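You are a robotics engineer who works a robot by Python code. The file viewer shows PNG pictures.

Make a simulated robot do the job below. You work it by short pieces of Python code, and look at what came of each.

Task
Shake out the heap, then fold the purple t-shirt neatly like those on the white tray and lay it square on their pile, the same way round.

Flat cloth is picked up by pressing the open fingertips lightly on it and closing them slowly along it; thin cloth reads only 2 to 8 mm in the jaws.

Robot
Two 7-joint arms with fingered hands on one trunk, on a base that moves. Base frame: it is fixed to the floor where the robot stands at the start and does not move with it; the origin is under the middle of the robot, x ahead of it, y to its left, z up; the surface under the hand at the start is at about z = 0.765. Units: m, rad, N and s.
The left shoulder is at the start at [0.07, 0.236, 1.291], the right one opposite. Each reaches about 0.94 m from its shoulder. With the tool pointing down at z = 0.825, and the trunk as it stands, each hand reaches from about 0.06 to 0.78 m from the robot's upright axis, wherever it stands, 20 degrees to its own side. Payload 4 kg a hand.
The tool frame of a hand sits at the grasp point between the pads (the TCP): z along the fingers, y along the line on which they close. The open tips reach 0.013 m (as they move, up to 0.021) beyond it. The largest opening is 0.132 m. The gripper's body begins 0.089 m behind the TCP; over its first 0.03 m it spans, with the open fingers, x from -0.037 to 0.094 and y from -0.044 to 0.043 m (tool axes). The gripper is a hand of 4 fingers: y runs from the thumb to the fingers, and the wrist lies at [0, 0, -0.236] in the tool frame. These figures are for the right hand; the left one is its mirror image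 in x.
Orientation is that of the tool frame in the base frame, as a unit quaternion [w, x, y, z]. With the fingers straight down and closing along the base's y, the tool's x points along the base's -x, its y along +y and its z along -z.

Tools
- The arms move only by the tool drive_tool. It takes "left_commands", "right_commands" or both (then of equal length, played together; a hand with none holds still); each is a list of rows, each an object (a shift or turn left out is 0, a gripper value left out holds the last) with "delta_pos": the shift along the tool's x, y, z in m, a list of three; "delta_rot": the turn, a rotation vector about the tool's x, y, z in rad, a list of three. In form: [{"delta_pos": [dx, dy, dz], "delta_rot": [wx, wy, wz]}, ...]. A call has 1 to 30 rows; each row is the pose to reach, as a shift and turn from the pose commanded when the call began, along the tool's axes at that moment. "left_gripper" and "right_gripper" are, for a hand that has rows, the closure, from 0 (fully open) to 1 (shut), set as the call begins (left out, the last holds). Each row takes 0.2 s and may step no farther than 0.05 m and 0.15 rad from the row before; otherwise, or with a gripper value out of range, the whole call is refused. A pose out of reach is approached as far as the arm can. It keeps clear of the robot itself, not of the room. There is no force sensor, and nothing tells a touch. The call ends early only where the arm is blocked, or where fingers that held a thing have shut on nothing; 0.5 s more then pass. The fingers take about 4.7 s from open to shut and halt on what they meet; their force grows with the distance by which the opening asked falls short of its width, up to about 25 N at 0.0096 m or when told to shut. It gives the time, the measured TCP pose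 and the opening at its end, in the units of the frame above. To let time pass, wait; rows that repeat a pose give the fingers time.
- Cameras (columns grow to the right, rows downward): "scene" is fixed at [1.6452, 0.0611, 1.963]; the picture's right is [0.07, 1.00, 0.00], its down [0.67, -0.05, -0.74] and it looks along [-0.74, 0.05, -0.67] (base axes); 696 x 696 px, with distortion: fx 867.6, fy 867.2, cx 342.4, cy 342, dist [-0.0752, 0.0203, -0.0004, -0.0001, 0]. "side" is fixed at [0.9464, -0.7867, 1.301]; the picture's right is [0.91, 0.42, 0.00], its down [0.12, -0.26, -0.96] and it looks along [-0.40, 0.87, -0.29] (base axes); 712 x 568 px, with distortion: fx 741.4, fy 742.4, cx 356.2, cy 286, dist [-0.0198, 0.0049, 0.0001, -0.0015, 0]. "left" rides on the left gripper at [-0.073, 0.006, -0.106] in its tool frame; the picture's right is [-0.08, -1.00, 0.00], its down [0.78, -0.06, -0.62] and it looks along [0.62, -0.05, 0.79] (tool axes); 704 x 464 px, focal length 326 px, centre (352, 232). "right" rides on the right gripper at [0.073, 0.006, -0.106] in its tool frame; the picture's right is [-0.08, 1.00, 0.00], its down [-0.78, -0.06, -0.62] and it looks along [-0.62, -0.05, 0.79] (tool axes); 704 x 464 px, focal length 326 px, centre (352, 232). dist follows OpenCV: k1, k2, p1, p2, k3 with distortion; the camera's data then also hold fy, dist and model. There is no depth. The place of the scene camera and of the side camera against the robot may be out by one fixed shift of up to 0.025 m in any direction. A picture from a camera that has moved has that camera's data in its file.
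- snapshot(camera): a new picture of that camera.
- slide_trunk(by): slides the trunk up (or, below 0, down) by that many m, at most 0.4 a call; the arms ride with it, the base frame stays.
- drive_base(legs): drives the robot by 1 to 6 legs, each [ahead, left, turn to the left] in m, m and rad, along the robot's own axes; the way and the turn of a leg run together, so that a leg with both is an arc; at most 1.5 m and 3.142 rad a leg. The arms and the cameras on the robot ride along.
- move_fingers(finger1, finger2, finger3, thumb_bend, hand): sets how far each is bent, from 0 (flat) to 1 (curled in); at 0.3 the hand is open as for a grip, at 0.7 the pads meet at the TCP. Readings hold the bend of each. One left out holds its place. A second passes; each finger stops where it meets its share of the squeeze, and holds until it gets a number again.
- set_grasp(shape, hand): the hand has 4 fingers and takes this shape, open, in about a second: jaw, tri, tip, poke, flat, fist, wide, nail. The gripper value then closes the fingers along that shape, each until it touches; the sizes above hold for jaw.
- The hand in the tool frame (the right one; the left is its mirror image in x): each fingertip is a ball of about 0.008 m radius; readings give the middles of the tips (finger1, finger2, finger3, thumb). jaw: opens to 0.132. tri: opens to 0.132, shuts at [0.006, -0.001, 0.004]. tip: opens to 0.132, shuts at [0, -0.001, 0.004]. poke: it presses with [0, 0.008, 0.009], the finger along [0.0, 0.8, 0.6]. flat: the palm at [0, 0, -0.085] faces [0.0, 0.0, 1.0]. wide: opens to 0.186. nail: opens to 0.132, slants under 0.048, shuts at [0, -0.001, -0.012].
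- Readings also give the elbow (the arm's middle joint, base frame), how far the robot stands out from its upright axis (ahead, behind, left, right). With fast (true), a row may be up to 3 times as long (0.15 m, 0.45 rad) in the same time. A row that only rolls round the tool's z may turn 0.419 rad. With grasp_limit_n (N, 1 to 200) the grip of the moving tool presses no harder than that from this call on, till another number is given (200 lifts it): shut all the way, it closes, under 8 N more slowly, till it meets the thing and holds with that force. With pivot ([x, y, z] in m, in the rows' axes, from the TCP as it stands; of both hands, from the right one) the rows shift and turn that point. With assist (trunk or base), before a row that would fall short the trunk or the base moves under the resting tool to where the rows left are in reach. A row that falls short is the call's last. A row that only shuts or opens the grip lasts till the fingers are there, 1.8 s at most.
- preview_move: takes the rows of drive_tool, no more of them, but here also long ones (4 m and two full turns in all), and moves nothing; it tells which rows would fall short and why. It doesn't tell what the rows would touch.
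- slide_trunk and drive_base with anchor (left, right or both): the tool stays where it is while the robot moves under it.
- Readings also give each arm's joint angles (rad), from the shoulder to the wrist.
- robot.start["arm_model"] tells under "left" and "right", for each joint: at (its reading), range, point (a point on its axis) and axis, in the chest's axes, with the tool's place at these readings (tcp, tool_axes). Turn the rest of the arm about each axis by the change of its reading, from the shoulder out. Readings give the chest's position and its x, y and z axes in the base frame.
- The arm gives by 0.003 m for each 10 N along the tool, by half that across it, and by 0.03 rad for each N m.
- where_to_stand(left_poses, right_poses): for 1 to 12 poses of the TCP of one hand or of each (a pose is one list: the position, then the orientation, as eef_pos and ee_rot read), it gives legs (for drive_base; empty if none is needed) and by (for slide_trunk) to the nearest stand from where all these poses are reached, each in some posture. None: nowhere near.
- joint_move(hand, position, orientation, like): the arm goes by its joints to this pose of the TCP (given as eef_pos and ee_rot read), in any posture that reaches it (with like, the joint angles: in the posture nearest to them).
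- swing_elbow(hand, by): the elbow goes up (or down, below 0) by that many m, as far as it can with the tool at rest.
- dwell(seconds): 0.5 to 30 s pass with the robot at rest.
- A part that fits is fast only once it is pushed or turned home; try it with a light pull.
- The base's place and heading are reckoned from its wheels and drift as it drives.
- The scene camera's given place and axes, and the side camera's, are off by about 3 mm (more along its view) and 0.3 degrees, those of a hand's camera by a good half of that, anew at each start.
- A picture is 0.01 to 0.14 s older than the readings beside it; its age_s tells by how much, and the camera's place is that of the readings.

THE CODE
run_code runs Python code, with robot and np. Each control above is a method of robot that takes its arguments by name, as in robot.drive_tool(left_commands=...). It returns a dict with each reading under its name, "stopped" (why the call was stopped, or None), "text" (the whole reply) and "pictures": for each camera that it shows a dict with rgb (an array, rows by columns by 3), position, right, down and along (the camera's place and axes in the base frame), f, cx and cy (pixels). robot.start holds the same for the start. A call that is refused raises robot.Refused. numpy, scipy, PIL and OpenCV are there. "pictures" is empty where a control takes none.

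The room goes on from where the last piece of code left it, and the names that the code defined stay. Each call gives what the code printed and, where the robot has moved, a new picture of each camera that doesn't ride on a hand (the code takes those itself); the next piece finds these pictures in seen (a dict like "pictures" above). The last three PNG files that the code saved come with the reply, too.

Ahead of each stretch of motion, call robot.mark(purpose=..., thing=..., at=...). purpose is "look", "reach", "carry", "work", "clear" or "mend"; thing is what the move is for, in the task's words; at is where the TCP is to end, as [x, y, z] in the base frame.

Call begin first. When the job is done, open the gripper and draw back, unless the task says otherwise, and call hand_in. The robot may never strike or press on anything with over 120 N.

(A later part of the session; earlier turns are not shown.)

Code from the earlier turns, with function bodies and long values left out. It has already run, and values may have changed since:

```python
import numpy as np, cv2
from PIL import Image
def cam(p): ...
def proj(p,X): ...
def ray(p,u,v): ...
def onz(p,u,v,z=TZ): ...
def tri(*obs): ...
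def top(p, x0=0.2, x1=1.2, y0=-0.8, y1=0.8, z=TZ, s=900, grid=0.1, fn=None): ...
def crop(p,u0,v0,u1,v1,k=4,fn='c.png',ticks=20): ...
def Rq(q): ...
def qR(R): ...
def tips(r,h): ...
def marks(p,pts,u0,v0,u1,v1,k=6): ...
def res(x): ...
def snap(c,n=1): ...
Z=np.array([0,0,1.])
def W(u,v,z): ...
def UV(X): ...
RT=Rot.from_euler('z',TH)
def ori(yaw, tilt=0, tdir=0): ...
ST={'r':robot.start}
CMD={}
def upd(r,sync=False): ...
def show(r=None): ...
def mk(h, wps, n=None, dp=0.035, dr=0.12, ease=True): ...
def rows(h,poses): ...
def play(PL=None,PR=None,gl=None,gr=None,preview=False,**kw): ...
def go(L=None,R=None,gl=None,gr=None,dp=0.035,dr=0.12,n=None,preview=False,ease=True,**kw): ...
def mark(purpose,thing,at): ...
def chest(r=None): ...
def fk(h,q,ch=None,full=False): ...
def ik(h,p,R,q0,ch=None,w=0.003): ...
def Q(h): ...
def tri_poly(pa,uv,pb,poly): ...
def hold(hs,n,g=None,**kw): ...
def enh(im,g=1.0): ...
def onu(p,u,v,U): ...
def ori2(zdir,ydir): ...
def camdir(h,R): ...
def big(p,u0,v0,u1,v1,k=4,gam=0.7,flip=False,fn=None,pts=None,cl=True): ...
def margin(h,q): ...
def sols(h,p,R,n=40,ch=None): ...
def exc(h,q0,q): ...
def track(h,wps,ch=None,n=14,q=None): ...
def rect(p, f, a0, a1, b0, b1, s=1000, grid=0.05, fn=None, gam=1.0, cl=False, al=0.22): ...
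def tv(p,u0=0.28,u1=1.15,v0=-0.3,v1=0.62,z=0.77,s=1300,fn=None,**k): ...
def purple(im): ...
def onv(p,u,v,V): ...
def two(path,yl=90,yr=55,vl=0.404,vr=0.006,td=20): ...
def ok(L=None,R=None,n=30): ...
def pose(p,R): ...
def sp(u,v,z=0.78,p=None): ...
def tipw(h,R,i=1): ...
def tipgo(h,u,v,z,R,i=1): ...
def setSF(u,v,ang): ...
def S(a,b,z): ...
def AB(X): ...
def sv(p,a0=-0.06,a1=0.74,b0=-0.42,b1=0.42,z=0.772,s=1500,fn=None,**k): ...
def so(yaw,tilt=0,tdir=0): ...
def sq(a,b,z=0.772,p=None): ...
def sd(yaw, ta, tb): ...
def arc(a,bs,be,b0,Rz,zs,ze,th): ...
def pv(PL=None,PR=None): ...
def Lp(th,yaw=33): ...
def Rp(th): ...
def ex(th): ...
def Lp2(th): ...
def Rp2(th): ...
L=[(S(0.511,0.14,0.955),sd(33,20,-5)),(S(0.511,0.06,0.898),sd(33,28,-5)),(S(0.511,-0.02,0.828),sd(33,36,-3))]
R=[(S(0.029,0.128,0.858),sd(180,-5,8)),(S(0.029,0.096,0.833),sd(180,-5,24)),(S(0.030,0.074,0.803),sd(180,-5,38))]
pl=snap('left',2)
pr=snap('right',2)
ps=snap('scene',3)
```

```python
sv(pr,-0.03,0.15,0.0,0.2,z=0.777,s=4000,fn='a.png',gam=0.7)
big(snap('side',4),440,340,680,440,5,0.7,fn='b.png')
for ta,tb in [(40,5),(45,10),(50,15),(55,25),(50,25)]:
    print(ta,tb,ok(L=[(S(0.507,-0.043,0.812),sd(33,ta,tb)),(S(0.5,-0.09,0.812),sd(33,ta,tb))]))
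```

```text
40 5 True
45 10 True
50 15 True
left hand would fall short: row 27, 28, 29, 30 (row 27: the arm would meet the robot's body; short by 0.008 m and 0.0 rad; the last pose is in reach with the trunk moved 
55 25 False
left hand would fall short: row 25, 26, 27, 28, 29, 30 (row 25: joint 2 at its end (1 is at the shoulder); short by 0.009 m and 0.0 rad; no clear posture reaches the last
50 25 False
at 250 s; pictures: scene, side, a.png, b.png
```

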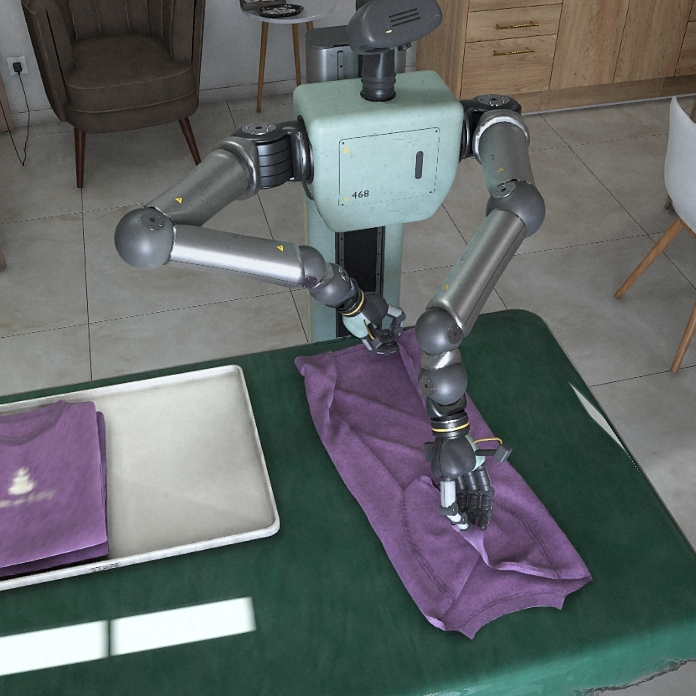

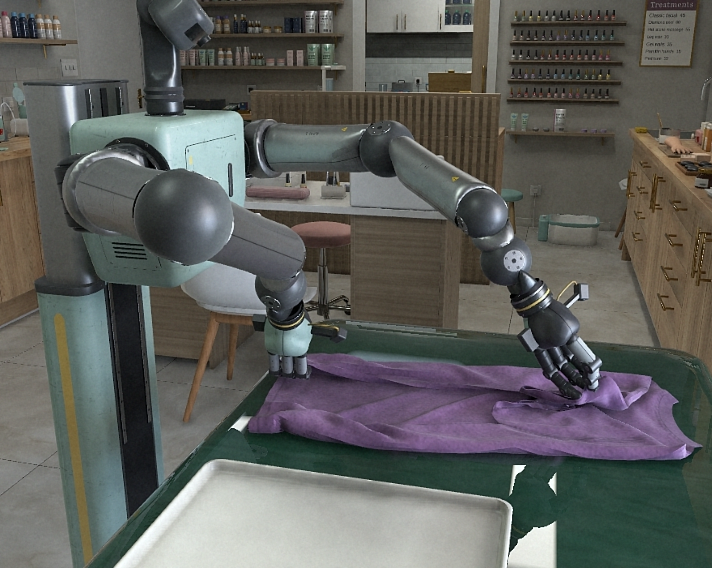

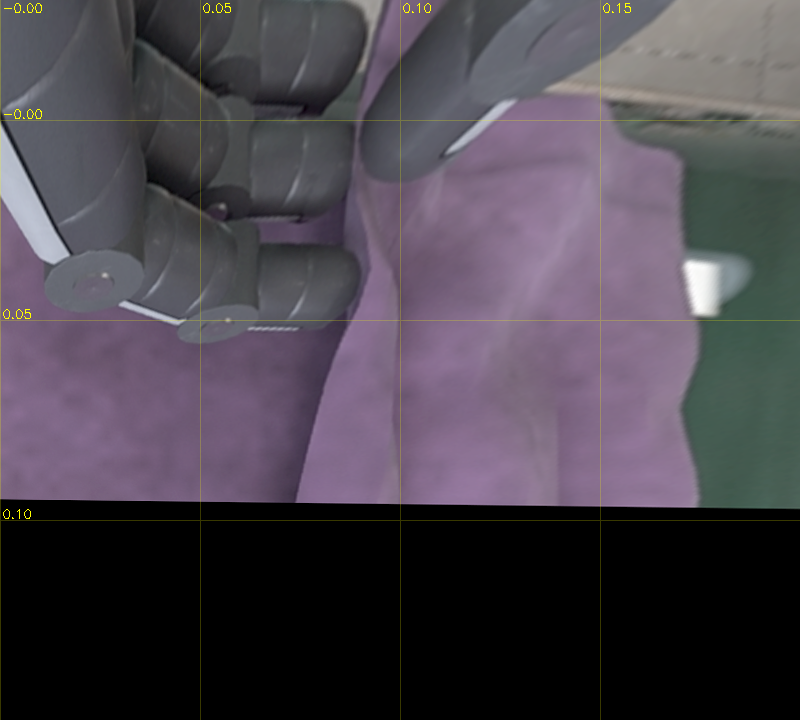

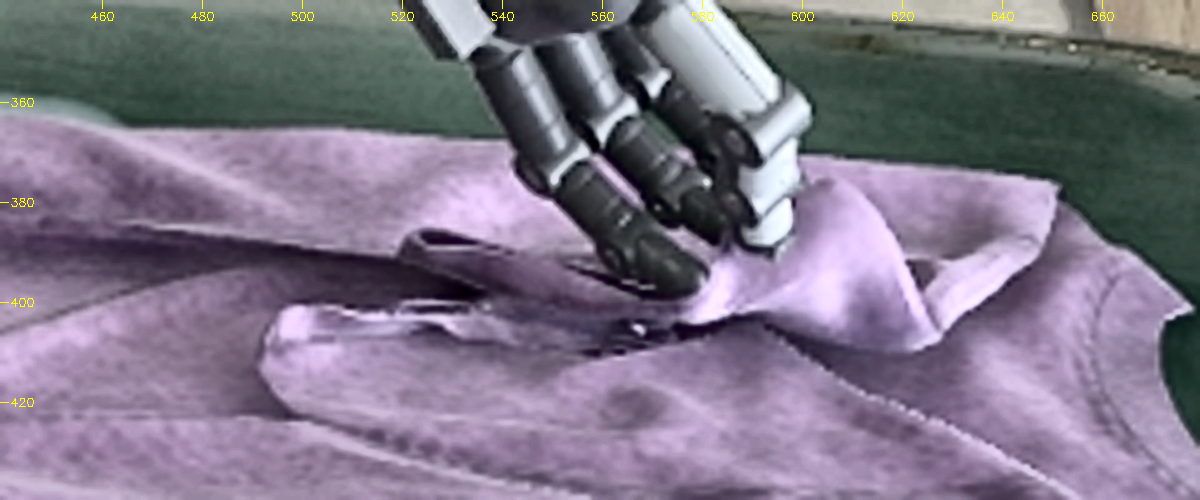

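```python
L=[(S(0.503,-0.036,0.816),sd(33,40,6))];R=[(S(0.031,0.057,0.80),sd(180,-5,42))]
L2=[(S(0.506,-0.06,0.812),sd(33,41,6)),(S(0.51,-0.095,0.816),sd(33,42,4)),(S(0.47,-0.06,0.90),sd(33,35,0)),(S(0.42,0.10,0.97),sd(40,20,0))]
R2=[(S(0.031,0.04,0.803),sd(180,-5,42)),(S(0.031,0.02,0.815),sd(180,-5,40)),(S(0.04,-0.02,0.87),sd(180,-5,25)),(S(0.08,-0.15,0.95),sd(180,-5,5))]
if ok(L+L2,R+R2):
    r=go(L,R,n=4)
    mark('clear','purple t-shirt',L2[-1][0])
    r=hold(['left','right'],4,0.8)
    pl=snap('left',1);pr=snap('right',1)
    Image.fromarray(np.vstack([pl['rgb'],pr['rgb']])).save('a.png')
    r=go(L2[:2],R2[:2],n=6)
    r=go(L2[2:],R2[2:],dp=0.035)
show()
ps=snap('scene',4);pd=snap('side',4)
sv(ps,fn='b.png',gam=0.7);big(pd,230,320,712,480,3,0.7,fn='c.png');
```

```text
left hand would fall short: row 25, 26, 27, 28, 29, 30 (row 25: the arm would meet the robot's body; short by 0.011 m and 0.017 rad; another posture of the arm reaches th | right hand would fall short: row 11, 12, 13, 14, 15, 16, 17, 18, 19, 20 (row 11: joint 4, 5 at its end (1 is at the shoulder); short by 0.01 m and 0.035 rad; another post
t 245.8 stopped None base [0.0646, 0.2233, 0.184] trunk [-0.609, 0.331]
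left uvz [0.8748 0.1535 0.8293] z [ 0.59  0.03 -0.81] y [-0.53  0.77 -0.36] open 0.0136 q [1.702, -0.202, -2.084, 0.826, -0.976, -0.122, -1.328] elb [0.51 0.35 1.16]
right uvz [0.3853 0.188  0.8012] z [-0.14  0.6  -0.79] y [ 0.07 -0.79 -0.61] open 0.0133 q [1.731, 0.824, -2.126, 2.478, -0.559, -0.082, -1.799] elb [ 0.43 -0.26  1.15]
at 254 s; pictures: scene, side, b.png, c.png
```

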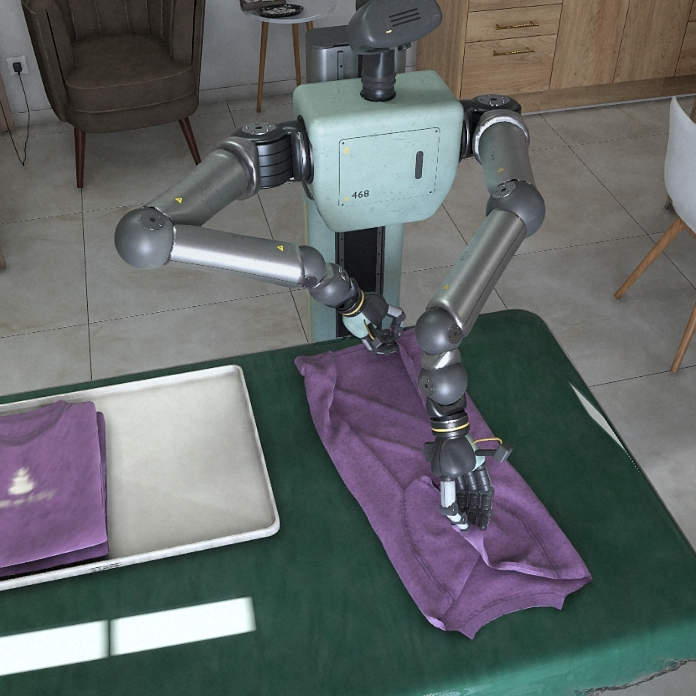

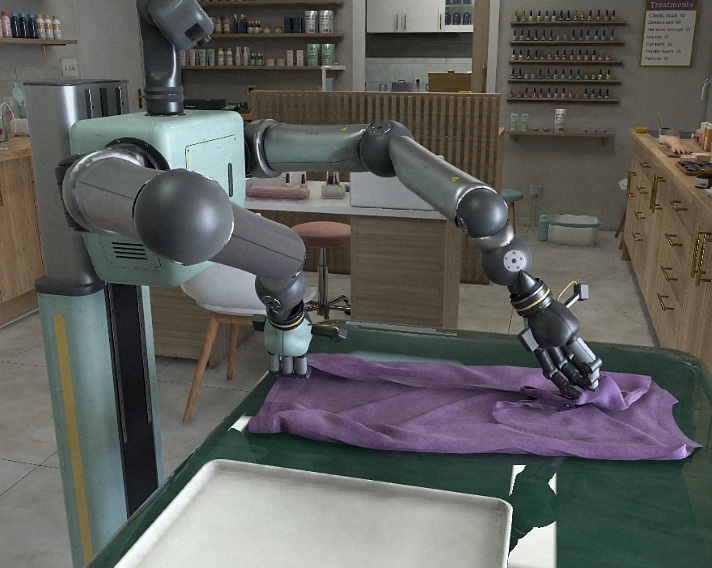

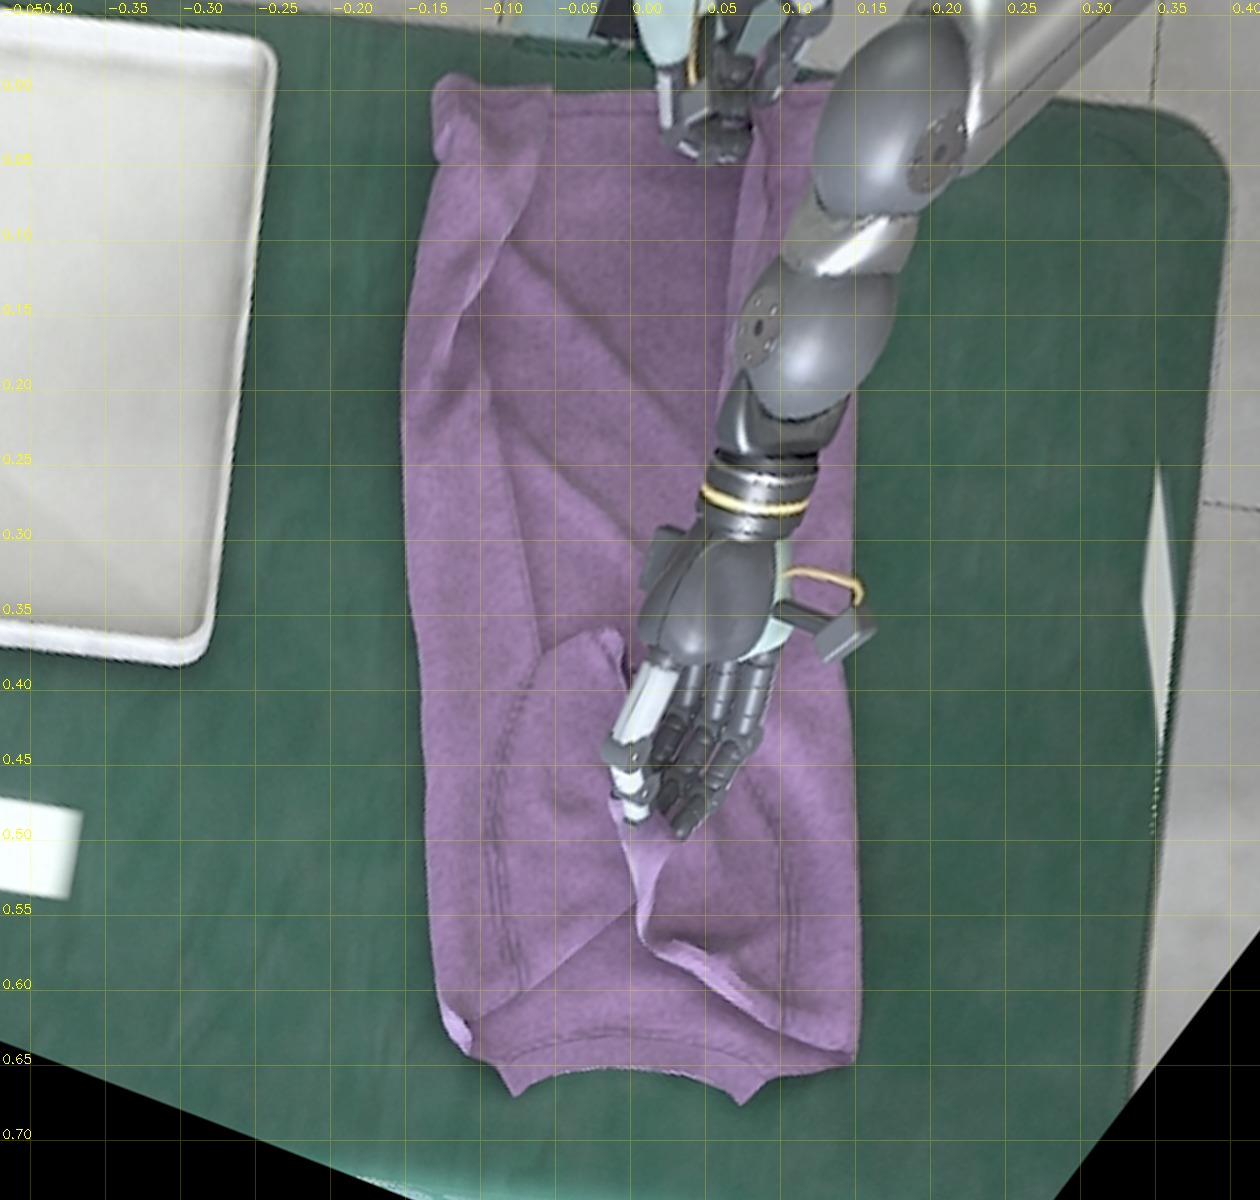

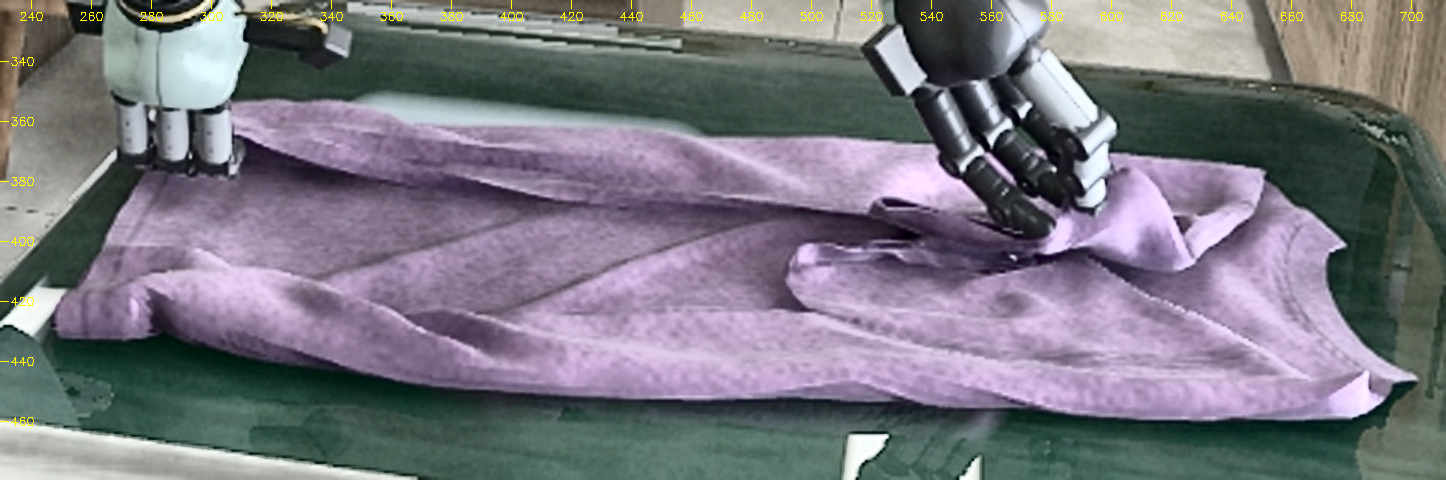

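```python
L=[(S(0.503,-0.036,0.816),sd(33,40,6))];R=[(S(0.031,0.057,0.80),sd(180,-12,40))]
L2=[(S(0.506,-0.06,0.812),sd(33,41,5)),(S(0.51,-0.095,0.816),sd(33,42,2)),(S(0.51,-0.06,0.89),sd(40,38,-3)),(S(0.44,0.16,0.95),sd(60,20,-5))]
R2=[(S(0.031,0.04,0.803),sd(180,-17,40)),(S(0.035,0.02,0.817),sd(180,-20,36)),(S(0.08,-0.02,0.87),sd(165,-15,20)),(S(0.15,-0.10,0.91),sd(120,-5,0))]
print(ok(L+L2,R+R2))
c0,Rc=chest()
for dz in [0.04,0,-0.04,-0.08]:
  for t in [0,10,15]:
    out=[]
    for h,v in (('left',0.265),('right',0.05)):
        q=np.array(ST['r']['left_joint angles']);best=None
        if h=='right': q=np.array([1.7,-0.1,-2.1,0.8,-1.0,0.3,0.3])
        for u in np.arange(0.82,0.97,0.005):
            q2,e,er=ik(h,W(u,v,0.785),ori(90,t,0),q,(c0+Z*dz,Rc))
            if e>0.001 or er>0.01:break
            q=q2;best=u
        out.append((h,best,q.round(2)))
    print(dz,t,out)
```

```text
left hand would fall short: row 28, 29, 30 (row 28: joint 6, 7 at its end (1 is at the shoulder); short by 0.014 m and 0.017 rad; another posture of the arm reaches the l
False
0.04 0 [('left', None, array([ 1.7 , -0.2 , -2.08,  0.83, -0.98, -0.12, -1.33])), ('right', np.float64(0.82), array([ 1.59, -0.06, -2.51,  0.48, -1.03,  0.81, -0.8 ]))]
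0.04 10 [('left', np.float64(0.845), array([ 1.52, -0.26, -2.46,  0.3 , -1.  ,  0.67, -0.71])), ('right', np.float64(0.87), array([ 1.57, -0.06, -2.51,  0.45, -0.88,  0.69, -0.72]))]
0.04 15 [('left', np.float64(0.87), array([ 1.5 , -0.26, -2.49,  0.28, -0.91,  0.63, -0.66])), ('right', np.float64(0.895), array([ 1.54, -0.07, -2.51,  0.38, -0.82,  0.64, -0.71]))]
0 0 [('left', None, array([ 1.7 , -0.2 , -2.08,  0.83, -0.98, -0.12, -1.33])), ('right', np.float64(0.82), array([ 1.7 , -0.03, -2.51,  0.59, -1.04,  0.82, -0.77]))]
0 10 [('left', np.float64(0.85), array([ 1.59, -0.26, -2.46,  0.32, -1.04,  0.72, -0.72])), ('right', np.float64(0.875), array([ 1.63, -0.06, -2.51,  0.44, -0.94,  0.73, -0.75]))]
0 15 [('left', np.float64(0.875), array([ 1.57, -0.26, -2.47,  0.29, -0.96,  0.66, -0.68])), ('right', np.float64(0.9), array([ 1.61, -0.07, -2.51,  0.4 , -0.86,  0.68, -0.73]))]
-0.04 0 [('left', None, array([ 1.7 , -0.2 , -2.08,  0.83, -0.98, -0.12, -1.33])), ('right', np.float64(0.825), array([ 1.71, -0.07, -2.51,  0.47, -1.18,  0.89, -0.9 ]))]
-0.04 10 [('left', np.float64(0.855), array([ 1.67, -0.26, -2.51,  0.37, -1.04,  0.79, -0.69])), ('right', np.float64(0.875), array([ 1.73, -0.04, -2.51,  0.52, -0.96,  0.75, -0.74]))]
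-0.04 15 [('left', np.float64(0.88), array([ 1.65, -0.26, -2.51,  0.34, -0.97,  0.72, -0.66])), ('right', np.float64(0.9), array([ 1.71, -0.04, -2.51,  0.5 , -0.88,  0.69, -0.7 ]))]
-0.08 0 [('left', None, array([ 1.7 , -0.2 , -2.08,  0.83, -0.98, -0.12, -1.33])), ('right', np.float64(0.82), array([ 1.82, -0.04, -2.51,  0.6 , -1.18,  0.91, -0.86]))]
-0.08 10 [('left', np.float64(0.855), array([ 1.75, -0.25, -2.51,  0.4 , -1.08,  0.84, -0.7 ])), ('right', np.float64(0.875), array([ 1.78, -0.05, -2.51,  0.51, -1.03,  0.8 , -0.79]))]
-0.08 15 [('left', np.float64(0.88), array([ 1.72, -0.26, -2.51,  0.35, -1.02,  0.77, -0.68])), ('right', np.float64(0.9), array([ 1.78, -0.04, -2.51,  0.51, -0.93,  0.73, -0.73]))]
at 258 s; pictures: scene, side
```

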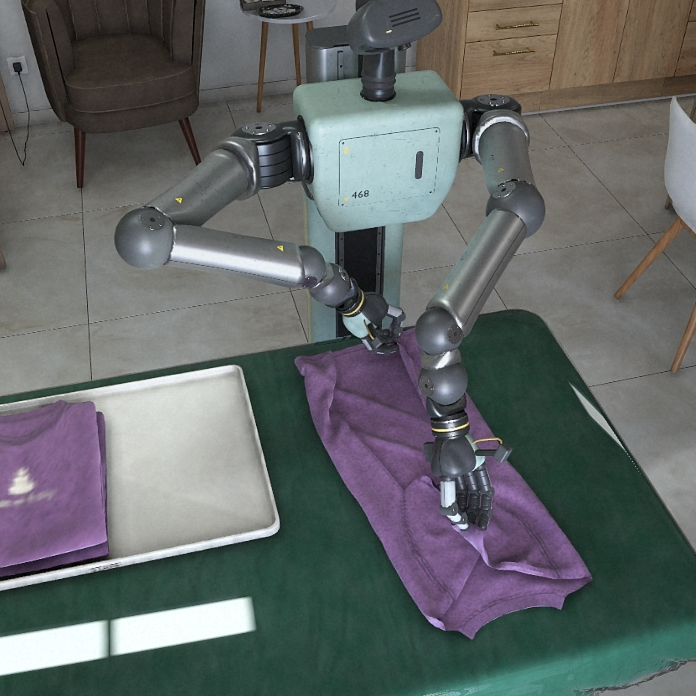

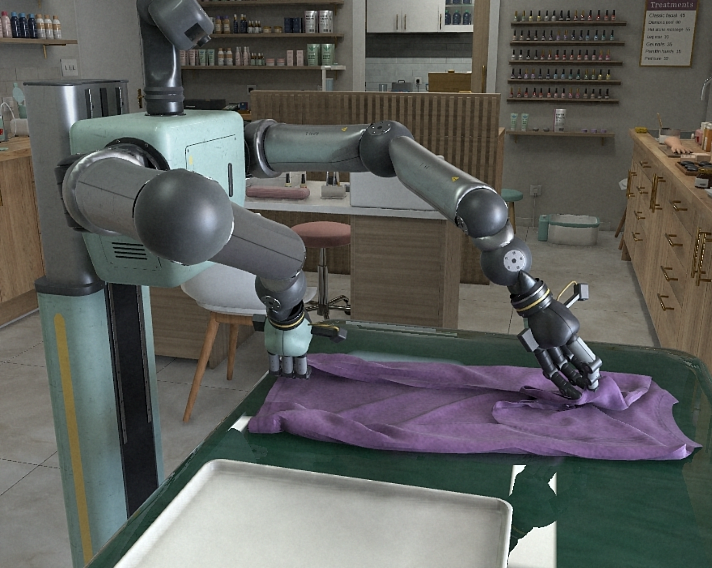

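```python
L2=[(S(0.506,-0.06,0.812),sd(33,41,5)),(S(0.51,-0.095,0.816),sd(33,42,2)),(S(0.51,-0.07,0.88),sd(35,38,-3)),(S(0.49,0.08,0.95),sd(45,22,-8))]
if ok(L+L2,R+R2):
    mark('work','purple t-shirt',L[-1][0])
    r=go(L,R,n=4)
    mark('clear','purple t-shirt',L2[-1][0])
    r=hold(['left','right'],4,0.8)
    pl=snap('left',1);pr=snap('right',1)
    Image.fromarray(np.vstack([pl['rgb'],pr['rgb']])).save('a.png')
    r=go(L2[:2],R2[:2],n=6)
    if ok(L2[2:],R2[2:]): r=go(L2[2:],R2[2:],dp=0.035)
show()
ps=snap('scene',4);pd=snap('side',4)
sv(ps,fn='b.png',gam=0.7);big(pd,230,320,712,480,3,0.7,fn='c.png');
```

```text
t 269.6 stopped None base [0.0646, 0.2234, 0.184] trunk [-0.609, 0.331]
left uvz [0.8402 0.2505 0.9513] z [ 0.39 -0.08 -0.92] y [-0.72  0.6  -0.36] open 0.0245 q [1.159, -0.38, 0.38, 0.976, -1.403, -2.021, -2.443] elb [0.48 0.33 1.03]
right uvz [0.5245 0.0294 0.9084] z [-0.08 -0.01 -1.  ] y [-0.8  -0.6   0.07] open 0.0262 q [2.234, 0.658, -2.082, 2.166, -1.239, 0.457, -0.773] elb [ 0.41 -0.22  1.3 ]
at 270 s; pictures: scene, side, a.png, b.png, c.png
```

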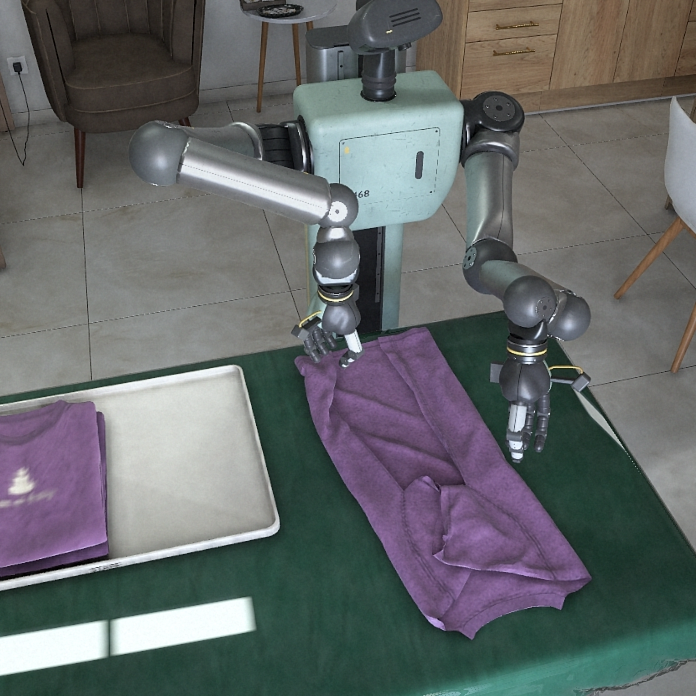

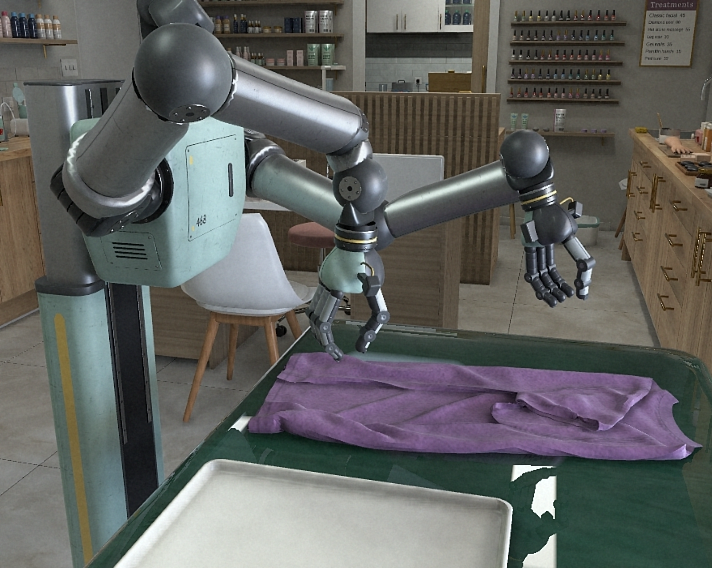

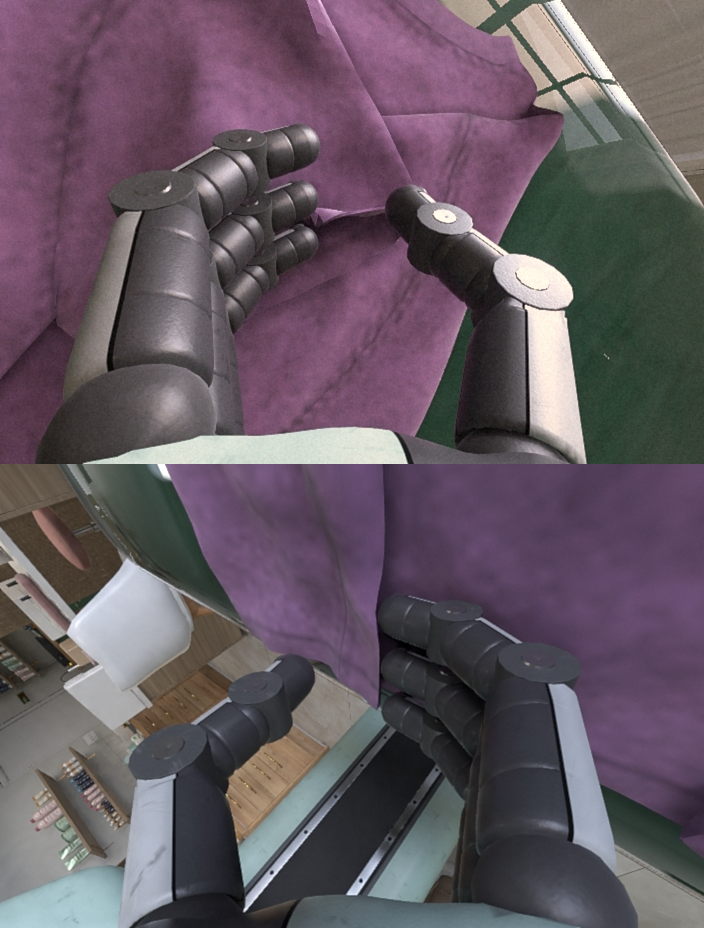

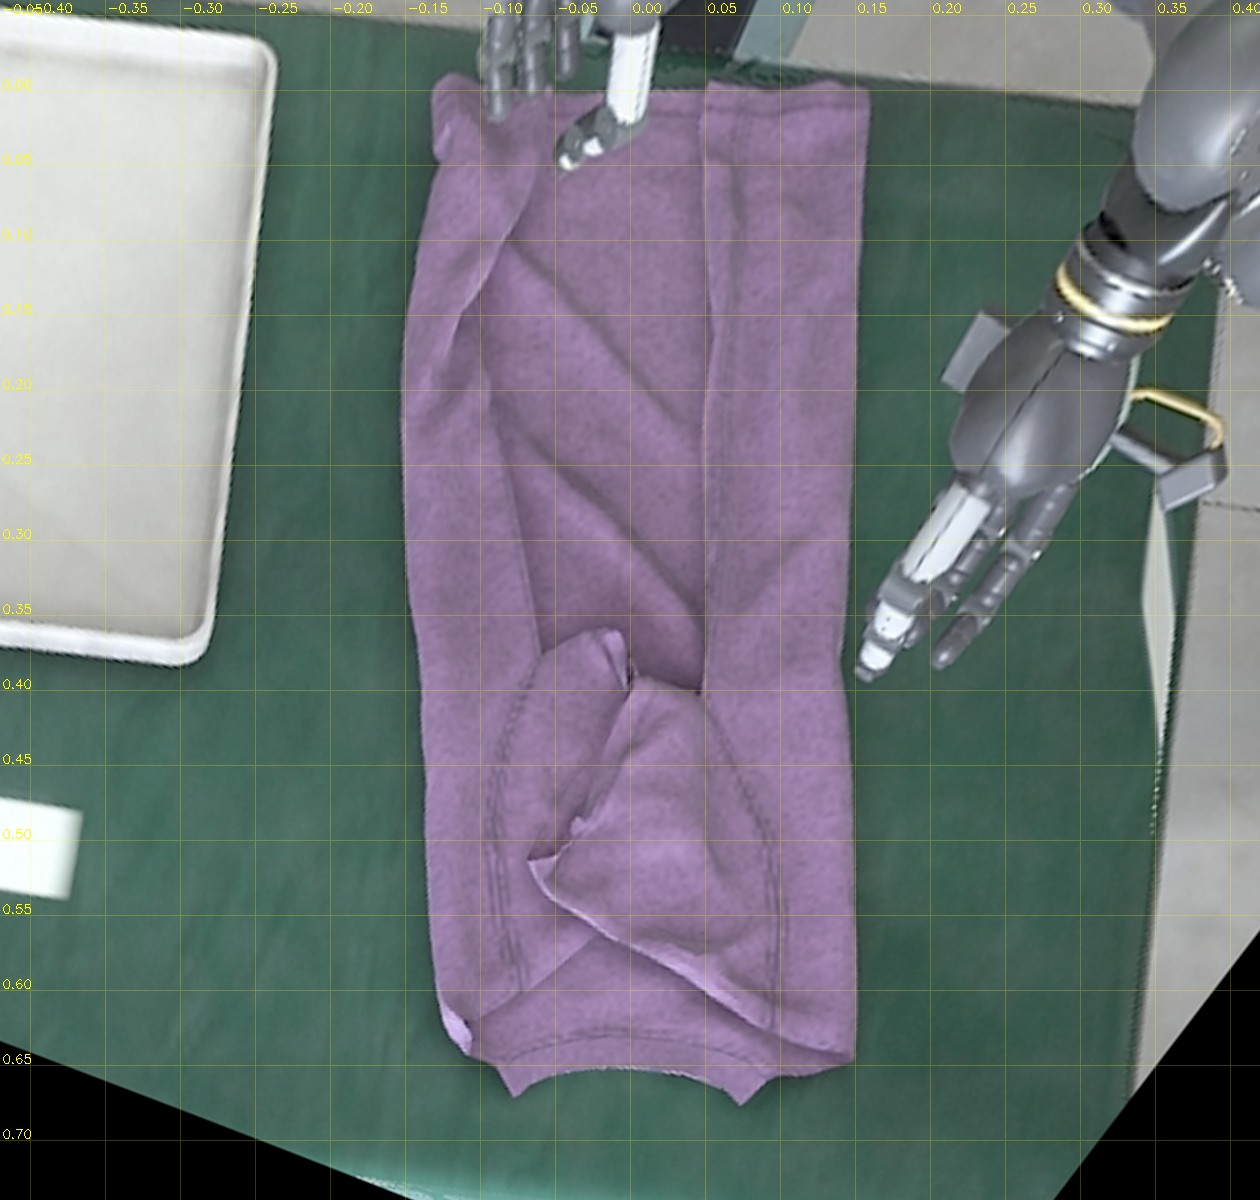

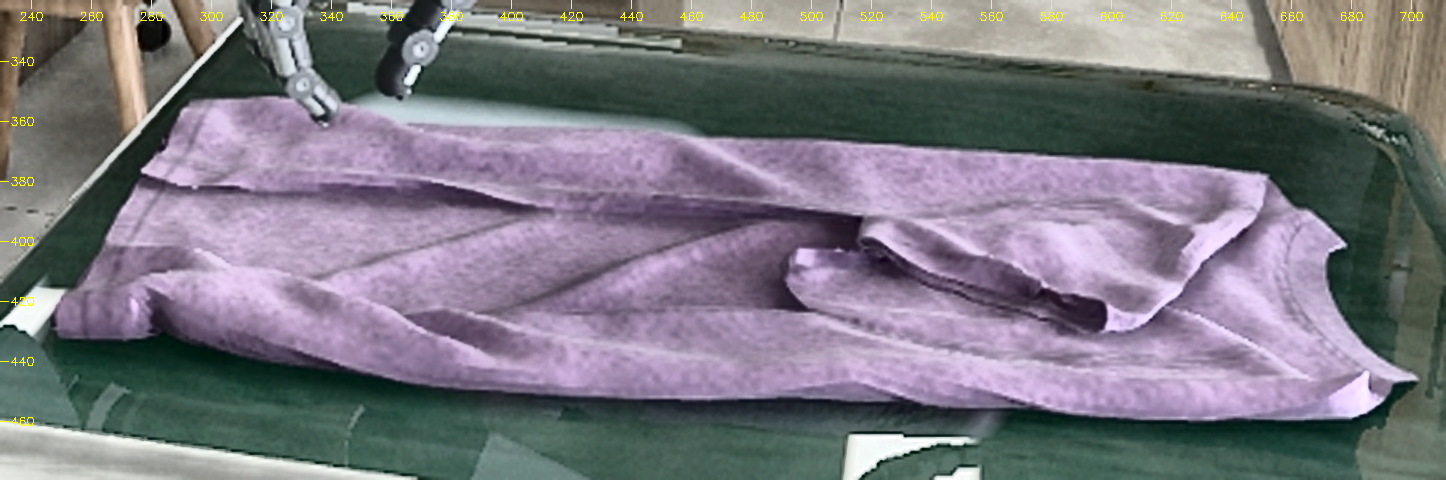

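```python
import os
pics={}
for k,v in list(globals().items()):
    if isinstance(v,dict) and 'rgb' in v: pics[k]=v
    elif isinstance(v,dict):
        for k2,v2 in v.items():
            if isinstance(v2,dict) and 'rgb' in v2 and k!='pics': pics[k+'.'+str(k2)]=v2
for k,v in pics.items(): print(k,v['rgb'].shape,UV(v['position']).round(2),(RT.inv().apply(v['along'])).round(2))
print(os.listdir('.'))
print(robot.start.get('stands out'))
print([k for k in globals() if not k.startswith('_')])
```

```text
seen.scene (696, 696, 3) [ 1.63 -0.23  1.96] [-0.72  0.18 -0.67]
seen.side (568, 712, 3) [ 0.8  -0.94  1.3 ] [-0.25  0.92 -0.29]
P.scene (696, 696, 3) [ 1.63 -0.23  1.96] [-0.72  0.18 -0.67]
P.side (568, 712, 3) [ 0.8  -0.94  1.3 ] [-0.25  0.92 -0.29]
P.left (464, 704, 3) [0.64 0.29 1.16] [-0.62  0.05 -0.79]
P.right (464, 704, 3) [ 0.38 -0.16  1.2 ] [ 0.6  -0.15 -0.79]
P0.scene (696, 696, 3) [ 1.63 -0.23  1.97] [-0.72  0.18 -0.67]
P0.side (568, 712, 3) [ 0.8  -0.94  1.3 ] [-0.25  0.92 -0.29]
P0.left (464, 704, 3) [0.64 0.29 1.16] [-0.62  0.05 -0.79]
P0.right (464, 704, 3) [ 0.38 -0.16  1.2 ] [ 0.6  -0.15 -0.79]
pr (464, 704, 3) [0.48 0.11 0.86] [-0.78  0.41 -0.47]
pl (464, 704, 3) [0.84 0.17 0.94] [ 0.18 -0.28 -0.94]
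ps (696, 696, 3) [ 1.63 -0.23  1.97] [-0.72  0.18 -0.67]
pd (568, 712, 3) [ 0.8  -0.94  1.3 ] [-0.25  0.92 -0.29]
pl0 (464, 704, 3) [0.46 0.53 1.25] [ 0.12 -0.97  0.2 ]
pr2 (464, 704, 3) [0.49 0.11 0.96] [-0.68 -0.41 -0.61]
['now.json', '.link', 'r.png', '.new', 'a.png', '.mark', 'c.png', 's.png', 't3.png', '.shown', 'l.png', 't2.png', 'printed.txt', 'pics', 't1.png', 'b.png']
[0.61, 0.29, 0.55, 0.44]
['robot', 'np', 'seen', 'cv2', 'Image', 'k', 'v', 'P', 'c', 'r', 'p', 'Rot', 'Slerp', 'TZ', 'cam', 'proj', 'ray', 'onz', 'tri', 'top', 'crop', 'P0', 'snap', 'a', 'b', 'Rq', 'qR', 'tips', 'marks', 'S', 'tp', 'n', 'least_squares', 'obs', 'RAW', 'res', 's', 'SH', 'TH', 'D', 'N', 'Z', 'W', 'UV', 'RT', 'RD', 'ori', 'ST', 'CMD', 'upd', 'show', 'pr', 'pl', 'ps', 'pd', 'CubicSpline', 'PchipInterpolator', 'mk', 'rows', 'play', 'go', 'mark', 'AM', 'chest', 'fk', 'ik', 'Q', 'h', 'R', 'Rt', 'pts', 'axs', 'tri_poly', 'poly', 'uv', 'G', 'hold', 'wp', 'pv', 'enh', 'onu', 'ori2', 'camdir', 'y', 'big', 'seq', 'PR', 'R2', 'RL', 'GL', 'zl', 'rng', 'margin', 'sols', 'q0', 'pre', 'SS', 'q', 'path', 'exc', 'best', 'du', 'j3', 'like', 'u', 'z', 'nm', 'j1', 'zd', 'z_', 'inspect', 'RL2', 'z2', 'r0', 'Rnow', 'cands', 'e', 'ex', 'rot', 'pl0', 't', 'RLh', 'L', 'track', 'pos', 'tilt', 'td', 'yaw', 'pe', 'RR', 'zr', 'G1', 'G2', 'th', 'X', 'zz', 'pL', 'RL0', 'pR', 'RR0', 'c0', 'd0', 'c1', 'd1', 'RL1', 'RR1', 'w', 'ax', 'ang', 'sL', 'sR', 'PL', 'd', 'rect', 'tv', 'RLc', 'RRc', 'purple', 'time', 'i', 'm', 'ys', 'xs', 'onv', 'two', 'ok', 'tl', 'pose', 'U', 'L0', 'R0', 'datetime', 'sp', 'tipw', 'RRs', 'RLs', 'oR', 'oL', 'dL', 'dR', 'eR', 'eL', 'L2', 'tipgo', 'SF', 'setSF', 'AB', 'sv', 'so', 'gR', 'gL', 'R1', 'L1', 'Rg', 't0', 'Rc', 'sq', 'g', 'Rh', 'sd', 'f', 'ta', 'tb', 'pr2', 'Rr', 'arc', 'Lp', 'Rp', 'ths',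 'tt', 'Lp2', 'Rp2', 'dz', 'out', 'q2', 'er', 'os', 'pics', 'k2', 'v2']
at 270 s; pictures: none, as the robot has not moved
```

```python
for nm,(u,v) in dict(chairleg1=(201,167),chairleg2=(79,187),tableleg=(259,111),cab=(470,103),cab2=(690,85),whitechair=(618,297)).items():
    print(nm,UV(onz(ps,u,v,0.0)).round(2))
q0=np.array(ST['r']['left_joint angles'])
def jpath(h,q0,q1):
    out=[]
    for s in np.linspace(0,1,11):
        p,Rt,pts,_=fk(h,q0+(q1-q0)*s,None,True)
        out.append(np.r_[UV(p),np.degrees(np.arccos(-Rt[2,2])),UV(pts[3])])
    return np.array(out).round(2)
for nm,p,R in [('pre',S(0.17,0.10,0.90),sd(90,0,0)),('same',S(0.36,0.16,0.97),CMD['left'][1]),('same2',CMD['left'][0],CMD['left'][1])]:
    q1,e,er=ik('left',p,R,np.array([2.1,0.3,-2.1,1.6,-1.2,0.4,-1.0]))
    print(nm,q1.round(2),round(e,4));print(jpath('left',q0,q1))
```

```text
chairleg1 [-1.72 -0.03  0.  ]
chairleg2 [-1.69 -0.55  0.  ]
tableleg [-2.17  0.3   0.  ]
cab [-2.01  1.32  0.  ]
cab2 [-1.94  2.5  -0.  ]
whitechair [-0.47  1.32 -0.  ]
pre [ 2.05  0.27 -1.83  2.02 -1.25  0.36  0.29] 0.0001
code93:8: RuntimeWarning: invalid value encountered in arccos
  out.append(np.r_[UV(p),np.degrees(np.arccos(-Rt[2,2])),UV(pts[3])])
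[[ 8.400e-01  2.500e-01  9.500e-01  2.351e+01  4.800e-01  3.300e-01
   1.030e+00]
 [ 8.700e-01  2.200e-01  1.070e+00  4.038e+01  5.000e-01  3.400e-01
   1.050e+00]
 [ 8.600e-01  1.800e-01  1.170e+00  5.511e+01  5.100e-01  3.600e-01
   1.080e+00]
 [ 8.300e-01  1.200e-01  1.240e+00  6.605e+01  5.100e-01  3.700e-01
   1.110e+00]
 [ 7.800e-01  6.000e-02  1.270e+00  7.156e+01  5.200e-01  3.900e-01
   1.140e+00]
 [ 7.200e-01  1.000e-02  1.260e+00  7.061e+01  5.200e-01  4.000e-01
   1.160e+00]
 [ 6.700e-01 -2.000e-02  1.200e+00  6.343e+01  5.100e-01  4.200e-01
   1.190e+00]
 [ 6.300e-01 -1.000e-02  1.120e+00  5.130e+01  5.100e-01  4.400e-01
   1.220e+00]
 [ 6.000e-01  4.000e-02  1.030e+00  3.582e+01  5.000e-01  4.600e-01
   1.240e+00]
 [ 5.700e-01  1.300e-01  9.500e-01  1.837e+01  4.900e-01  4.800e-01
   1.260e+00]
 [ 5.200e-01  2.300e-01  9.000e-01        nan  4.800e-01  5.100e-01
   1.280e+00]]
same [ 2.2   0.48 -2.03  1.84 -1.1   0.13 -0.88] 0.0
[[8.400e-01 2.500e-01 9.500e-01 2.351e+01 4.800e-01 3.300e-01 1.030e+00]
 [8.700e-01 2.400e-01 1.070e+00 3.979e+01 5.000e-01 3.500e-01 1.060e+00]
 [8.700e-01 2.100e-01 1.170e+00 5.430e+01 5.100e-01 3.700e-01 1.090e+00]
 [8.600e-01 1.700e-01 1.250e+00 6.561e+01 5.200e-01 3.900e-01 1.130e+00]
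 [8.300e-01 1.200e-01 1.280e+00 7.240e+01 5.200e-01 4.100e-01 1.160e+00]
 [8.000e-01 9.000e-02 1.280e+00 7.382e+01 5.100e-01 4.400e-01 1.190e+00]
 [7.800e-01 7.000e-02 1.240e+00 6.994e+01 5.100e-01 4.600e-01 1.220e+00]
 [7.700e-01 9.000e-02 1.180e+00 6.172e+01 5.000e-01 4.900e-01 1.250e+00]
 [7.600e-01 1.400e-01 1.100e+00 5.049e+01 4.800e-01 5.200e-01 1.270e+00]
 [7.400e-01 2.200e-01 1.030e+00 3.739e+01 4.600e-01 5.500e-01 1.290e+00]
 [7.000e-01 3.100e-01 9.700e-01 2.315e+01 4.400e-01 5.800e-01 1.310e+00]]
same2 [ 2.03  0.09 -2.15  1.12 -0.99  0.34 -1.11] 0.0
[[8.400e-01 2.500e-01 9.500e-01 2.351e+01 4.800e-01 3.300e-01 1.030e+00]
 [8.600e-01 2.000e-01 1.030e+00 3.522e+01 4.900e-01 3.300e-01 1.050e+00]
 [8.600e-01 1.400e-01 1.100e+00 4.477e+01 5.000e-01 3.400e-01 1.080e+00]
 [8.500e-01 9.000e-02 1.130e+00 5.160e+01 5.100e-01 3.500e-01 1.110e+00]
 [8.400e-01 5.000e-02 1.150e+00 5.527e+01 5.100e-01 3.600e-01 1.130e+00]
 [8.300e-01 2.000e-02 1.130e+00 5.562e+01 5.100e-01 3.700e-01 1.160e+00]
 [8.200e-01 1.000e-02 1.100e+00 5.285e+01 5.100e-01 3.800e-01 1.180e+00]
 [8.300e-01 3.000e-02 1.050e+00 4.749e+01 5.100e-01 4.000e-01 1.200e+00]
 [8.300e-01 8.000e-02 1.010e+00 4.025e+01 5.000e-01 4.100e-01 1.230e+00]
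 [8.400e-01 1.600e-01 9.700e-01 3.190e+01 5.000e-01 4.300e-01 1.250e+00]
 [8.400e-01 2.500e-01 9.500e-01 2.316e+01 4.900e-01 4.500e-01 1.270e+00]]
at 270 s; pictures: none, as the robot has not moved
```

```python
done=False
for p,R in [(S(0.19,0.12,0.92),sd(90,0,0)),(S(0.25,0.2,0.95),sd(90,10,0)),(S(0.36,0.2,0.97),CMD['left'][1]),(S(0.44,0.12,0.97),CMD['left'][1])]:
    q1,e,er=ik('left',p,R,np.array([2.1,0.3,-2.1,1.6,-1.2,0.4,-0.5]))
    mark('reach','purple t-shirt',p)
    try:
        r=robot.joint_move(hand='left',position=[float(x) for x in p],orientation=[float(x) for x in qR(R)],like=[float(x) for x in q1]);upd(r,True);done=True;print(r['text'][:300]);break
    except robot.Refused as ex_: print('refused',str(ex_)[:300])
show()
```

```text
t: 274.7
left_eef_pos: [0.4855, 0.3432, 0.9202]
left_ee_rot: [0.001, 0.803, -0.596, 0.001]
left_opening: 0.0245
left_shape: jaw
left_bend: [0.62, 0.62, 0.62, 0.63]
left_fingertips: [[-0.0237, 0.0219, 0.0056], [0.0004, 0.022, 0.0059], [0.0228, 0.021, 0.0046], [-0.0001, -0.0227, 0.0031]]
left_joint an
t 274.7 stopped None base [0.0646, 0.2233, 0.184] trunk [-0.609, 0.331]
left uvz [0.5377 0.2537 0.9202] z [-0. -0. -1.] y [-0.99 -0.12  0.  ] open 0.0245 q [2.168, 0.312, -1.922, 2.018, -1.18, 0.44, 0.236] elb [0.46 0.53 1.31]
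right uvz [0.5242 0.0298 0.9084] z [-0.08 -0.01 -1.  ] y [-0.8  -0.6   0.07] open 0.0262 q [2.232, 0.656, -2.082, 2.164, -1.237, 0.457, -0.775] elb [ 0.42 -0.22  1.3 ]
at 275 s; pictures: scene, side
```

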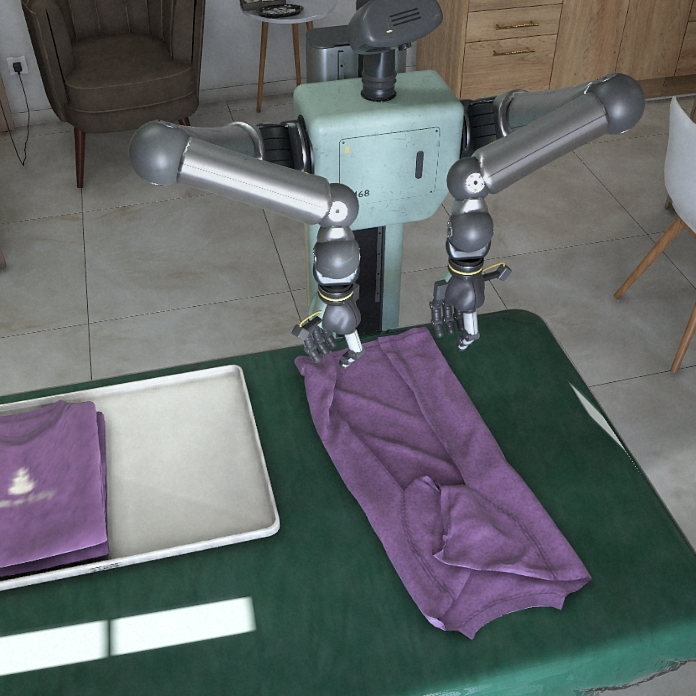

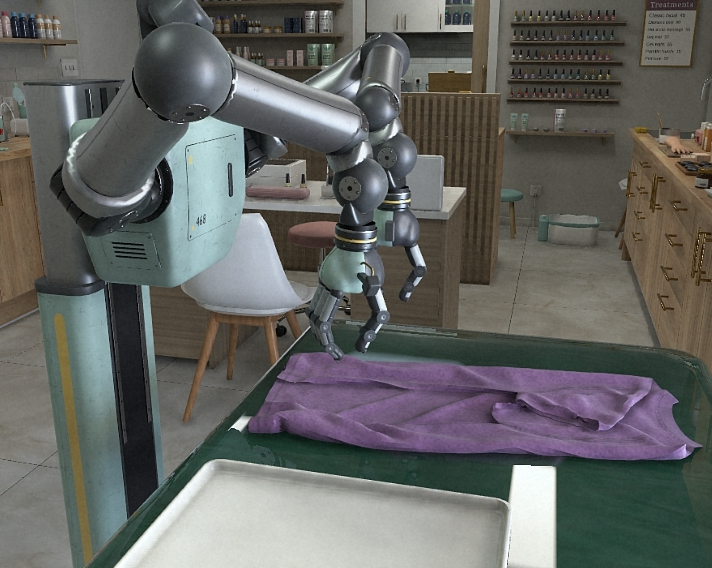

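```python
def SS_(s,a,b,z):
    # shirt frame moved by the share s of the slide
    an=np.radians(7.0*(1-s));ou=0.364+(0.212-0.364)*s;ov=0.111+(0.185-0.111)*s
    return (W(ou+a*np.cos(an)-b*np.sin(an),ov+a*np.sin(an)+b*np.cos(an),z),ori(90+7.0*(1-s)))
zl,zr=0.7825,0.784
L=[SS_(0,0.23,0.10,0.83),SS_(0,0.23,0.10,zl)];R=[SS_(0,0.23,-0.115,0.83),SS_(0,0.23,-0.115,zr)]
Ld=[SS_(s,0.23,0.10,zl) for s in (0.3,0.65,1)];Rd=[SS_(s,0.23,-0.115,zr) for s in (0.3,0.65,1)]
if ok(L+Ld,R+Rd):
    mark('reach','purple t-shirt',L[-1][0])
    r=go(L,R,gl=0.8,gr=0.8,dp=0.022)
    for h in ['left','right']:print([AB(t) for t in tips(ST['r'],h)])
    mark('work','purple t-shirt',Ld[-1][0])
    r=go(Ld[:1],Rd[:1],dp=0.012)
show()
ps=snap('scene',3);pl=snap('left',1);pr=snap('right',1)
sv(ps,-0.15,0.74,fn='b.png',gam=0.7,s=1300)
Image.fromarray(np.vstack([pl['rgb'],pr['rgb']])).save('a.png')
```

```text
[array([0.2082, 0.1232, 0.7797]), array([0.209 , 0.0992, 0.7797]), array([0.209 , 0.0767, 0.7805]), array([0.2527, 0.0995, 0.7821])]
[array([ 0.209 , -0.1391,  0.7801]), array([ 0.2096, -0.115 ,  0.7808]), array([ 0.2089, -0.0925,  0.7805]), array([ 0.2532, -0.1152,  0.7815])]
t 278.9 stopped None base [0.0646, 0.2233, 0.184] trunk [-0.609, 0.331]
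left uvz [0.5406 0.2511 0.7848] z [ 0. -0. -1.] y [-1.   -0.09 -0.  ] open 0.0252 q [1.916, 0.236, -2.082, 1.97, -1.051, 0.143, 0.201] elb [0.5  0.5  1.23]
right uvz [0.5574 0.0377 0.7844] z [ 0. -0. -1.] y [-1.   -0.09 -0.  ] open 0.0269 q [1.941, 0.599, -2.161, 2.068, -1.105, 0.089, -0.255] elb [ 0.46 -0.2   1.22]
at 279 s; pictures: scene, side, b.png, a.png
```

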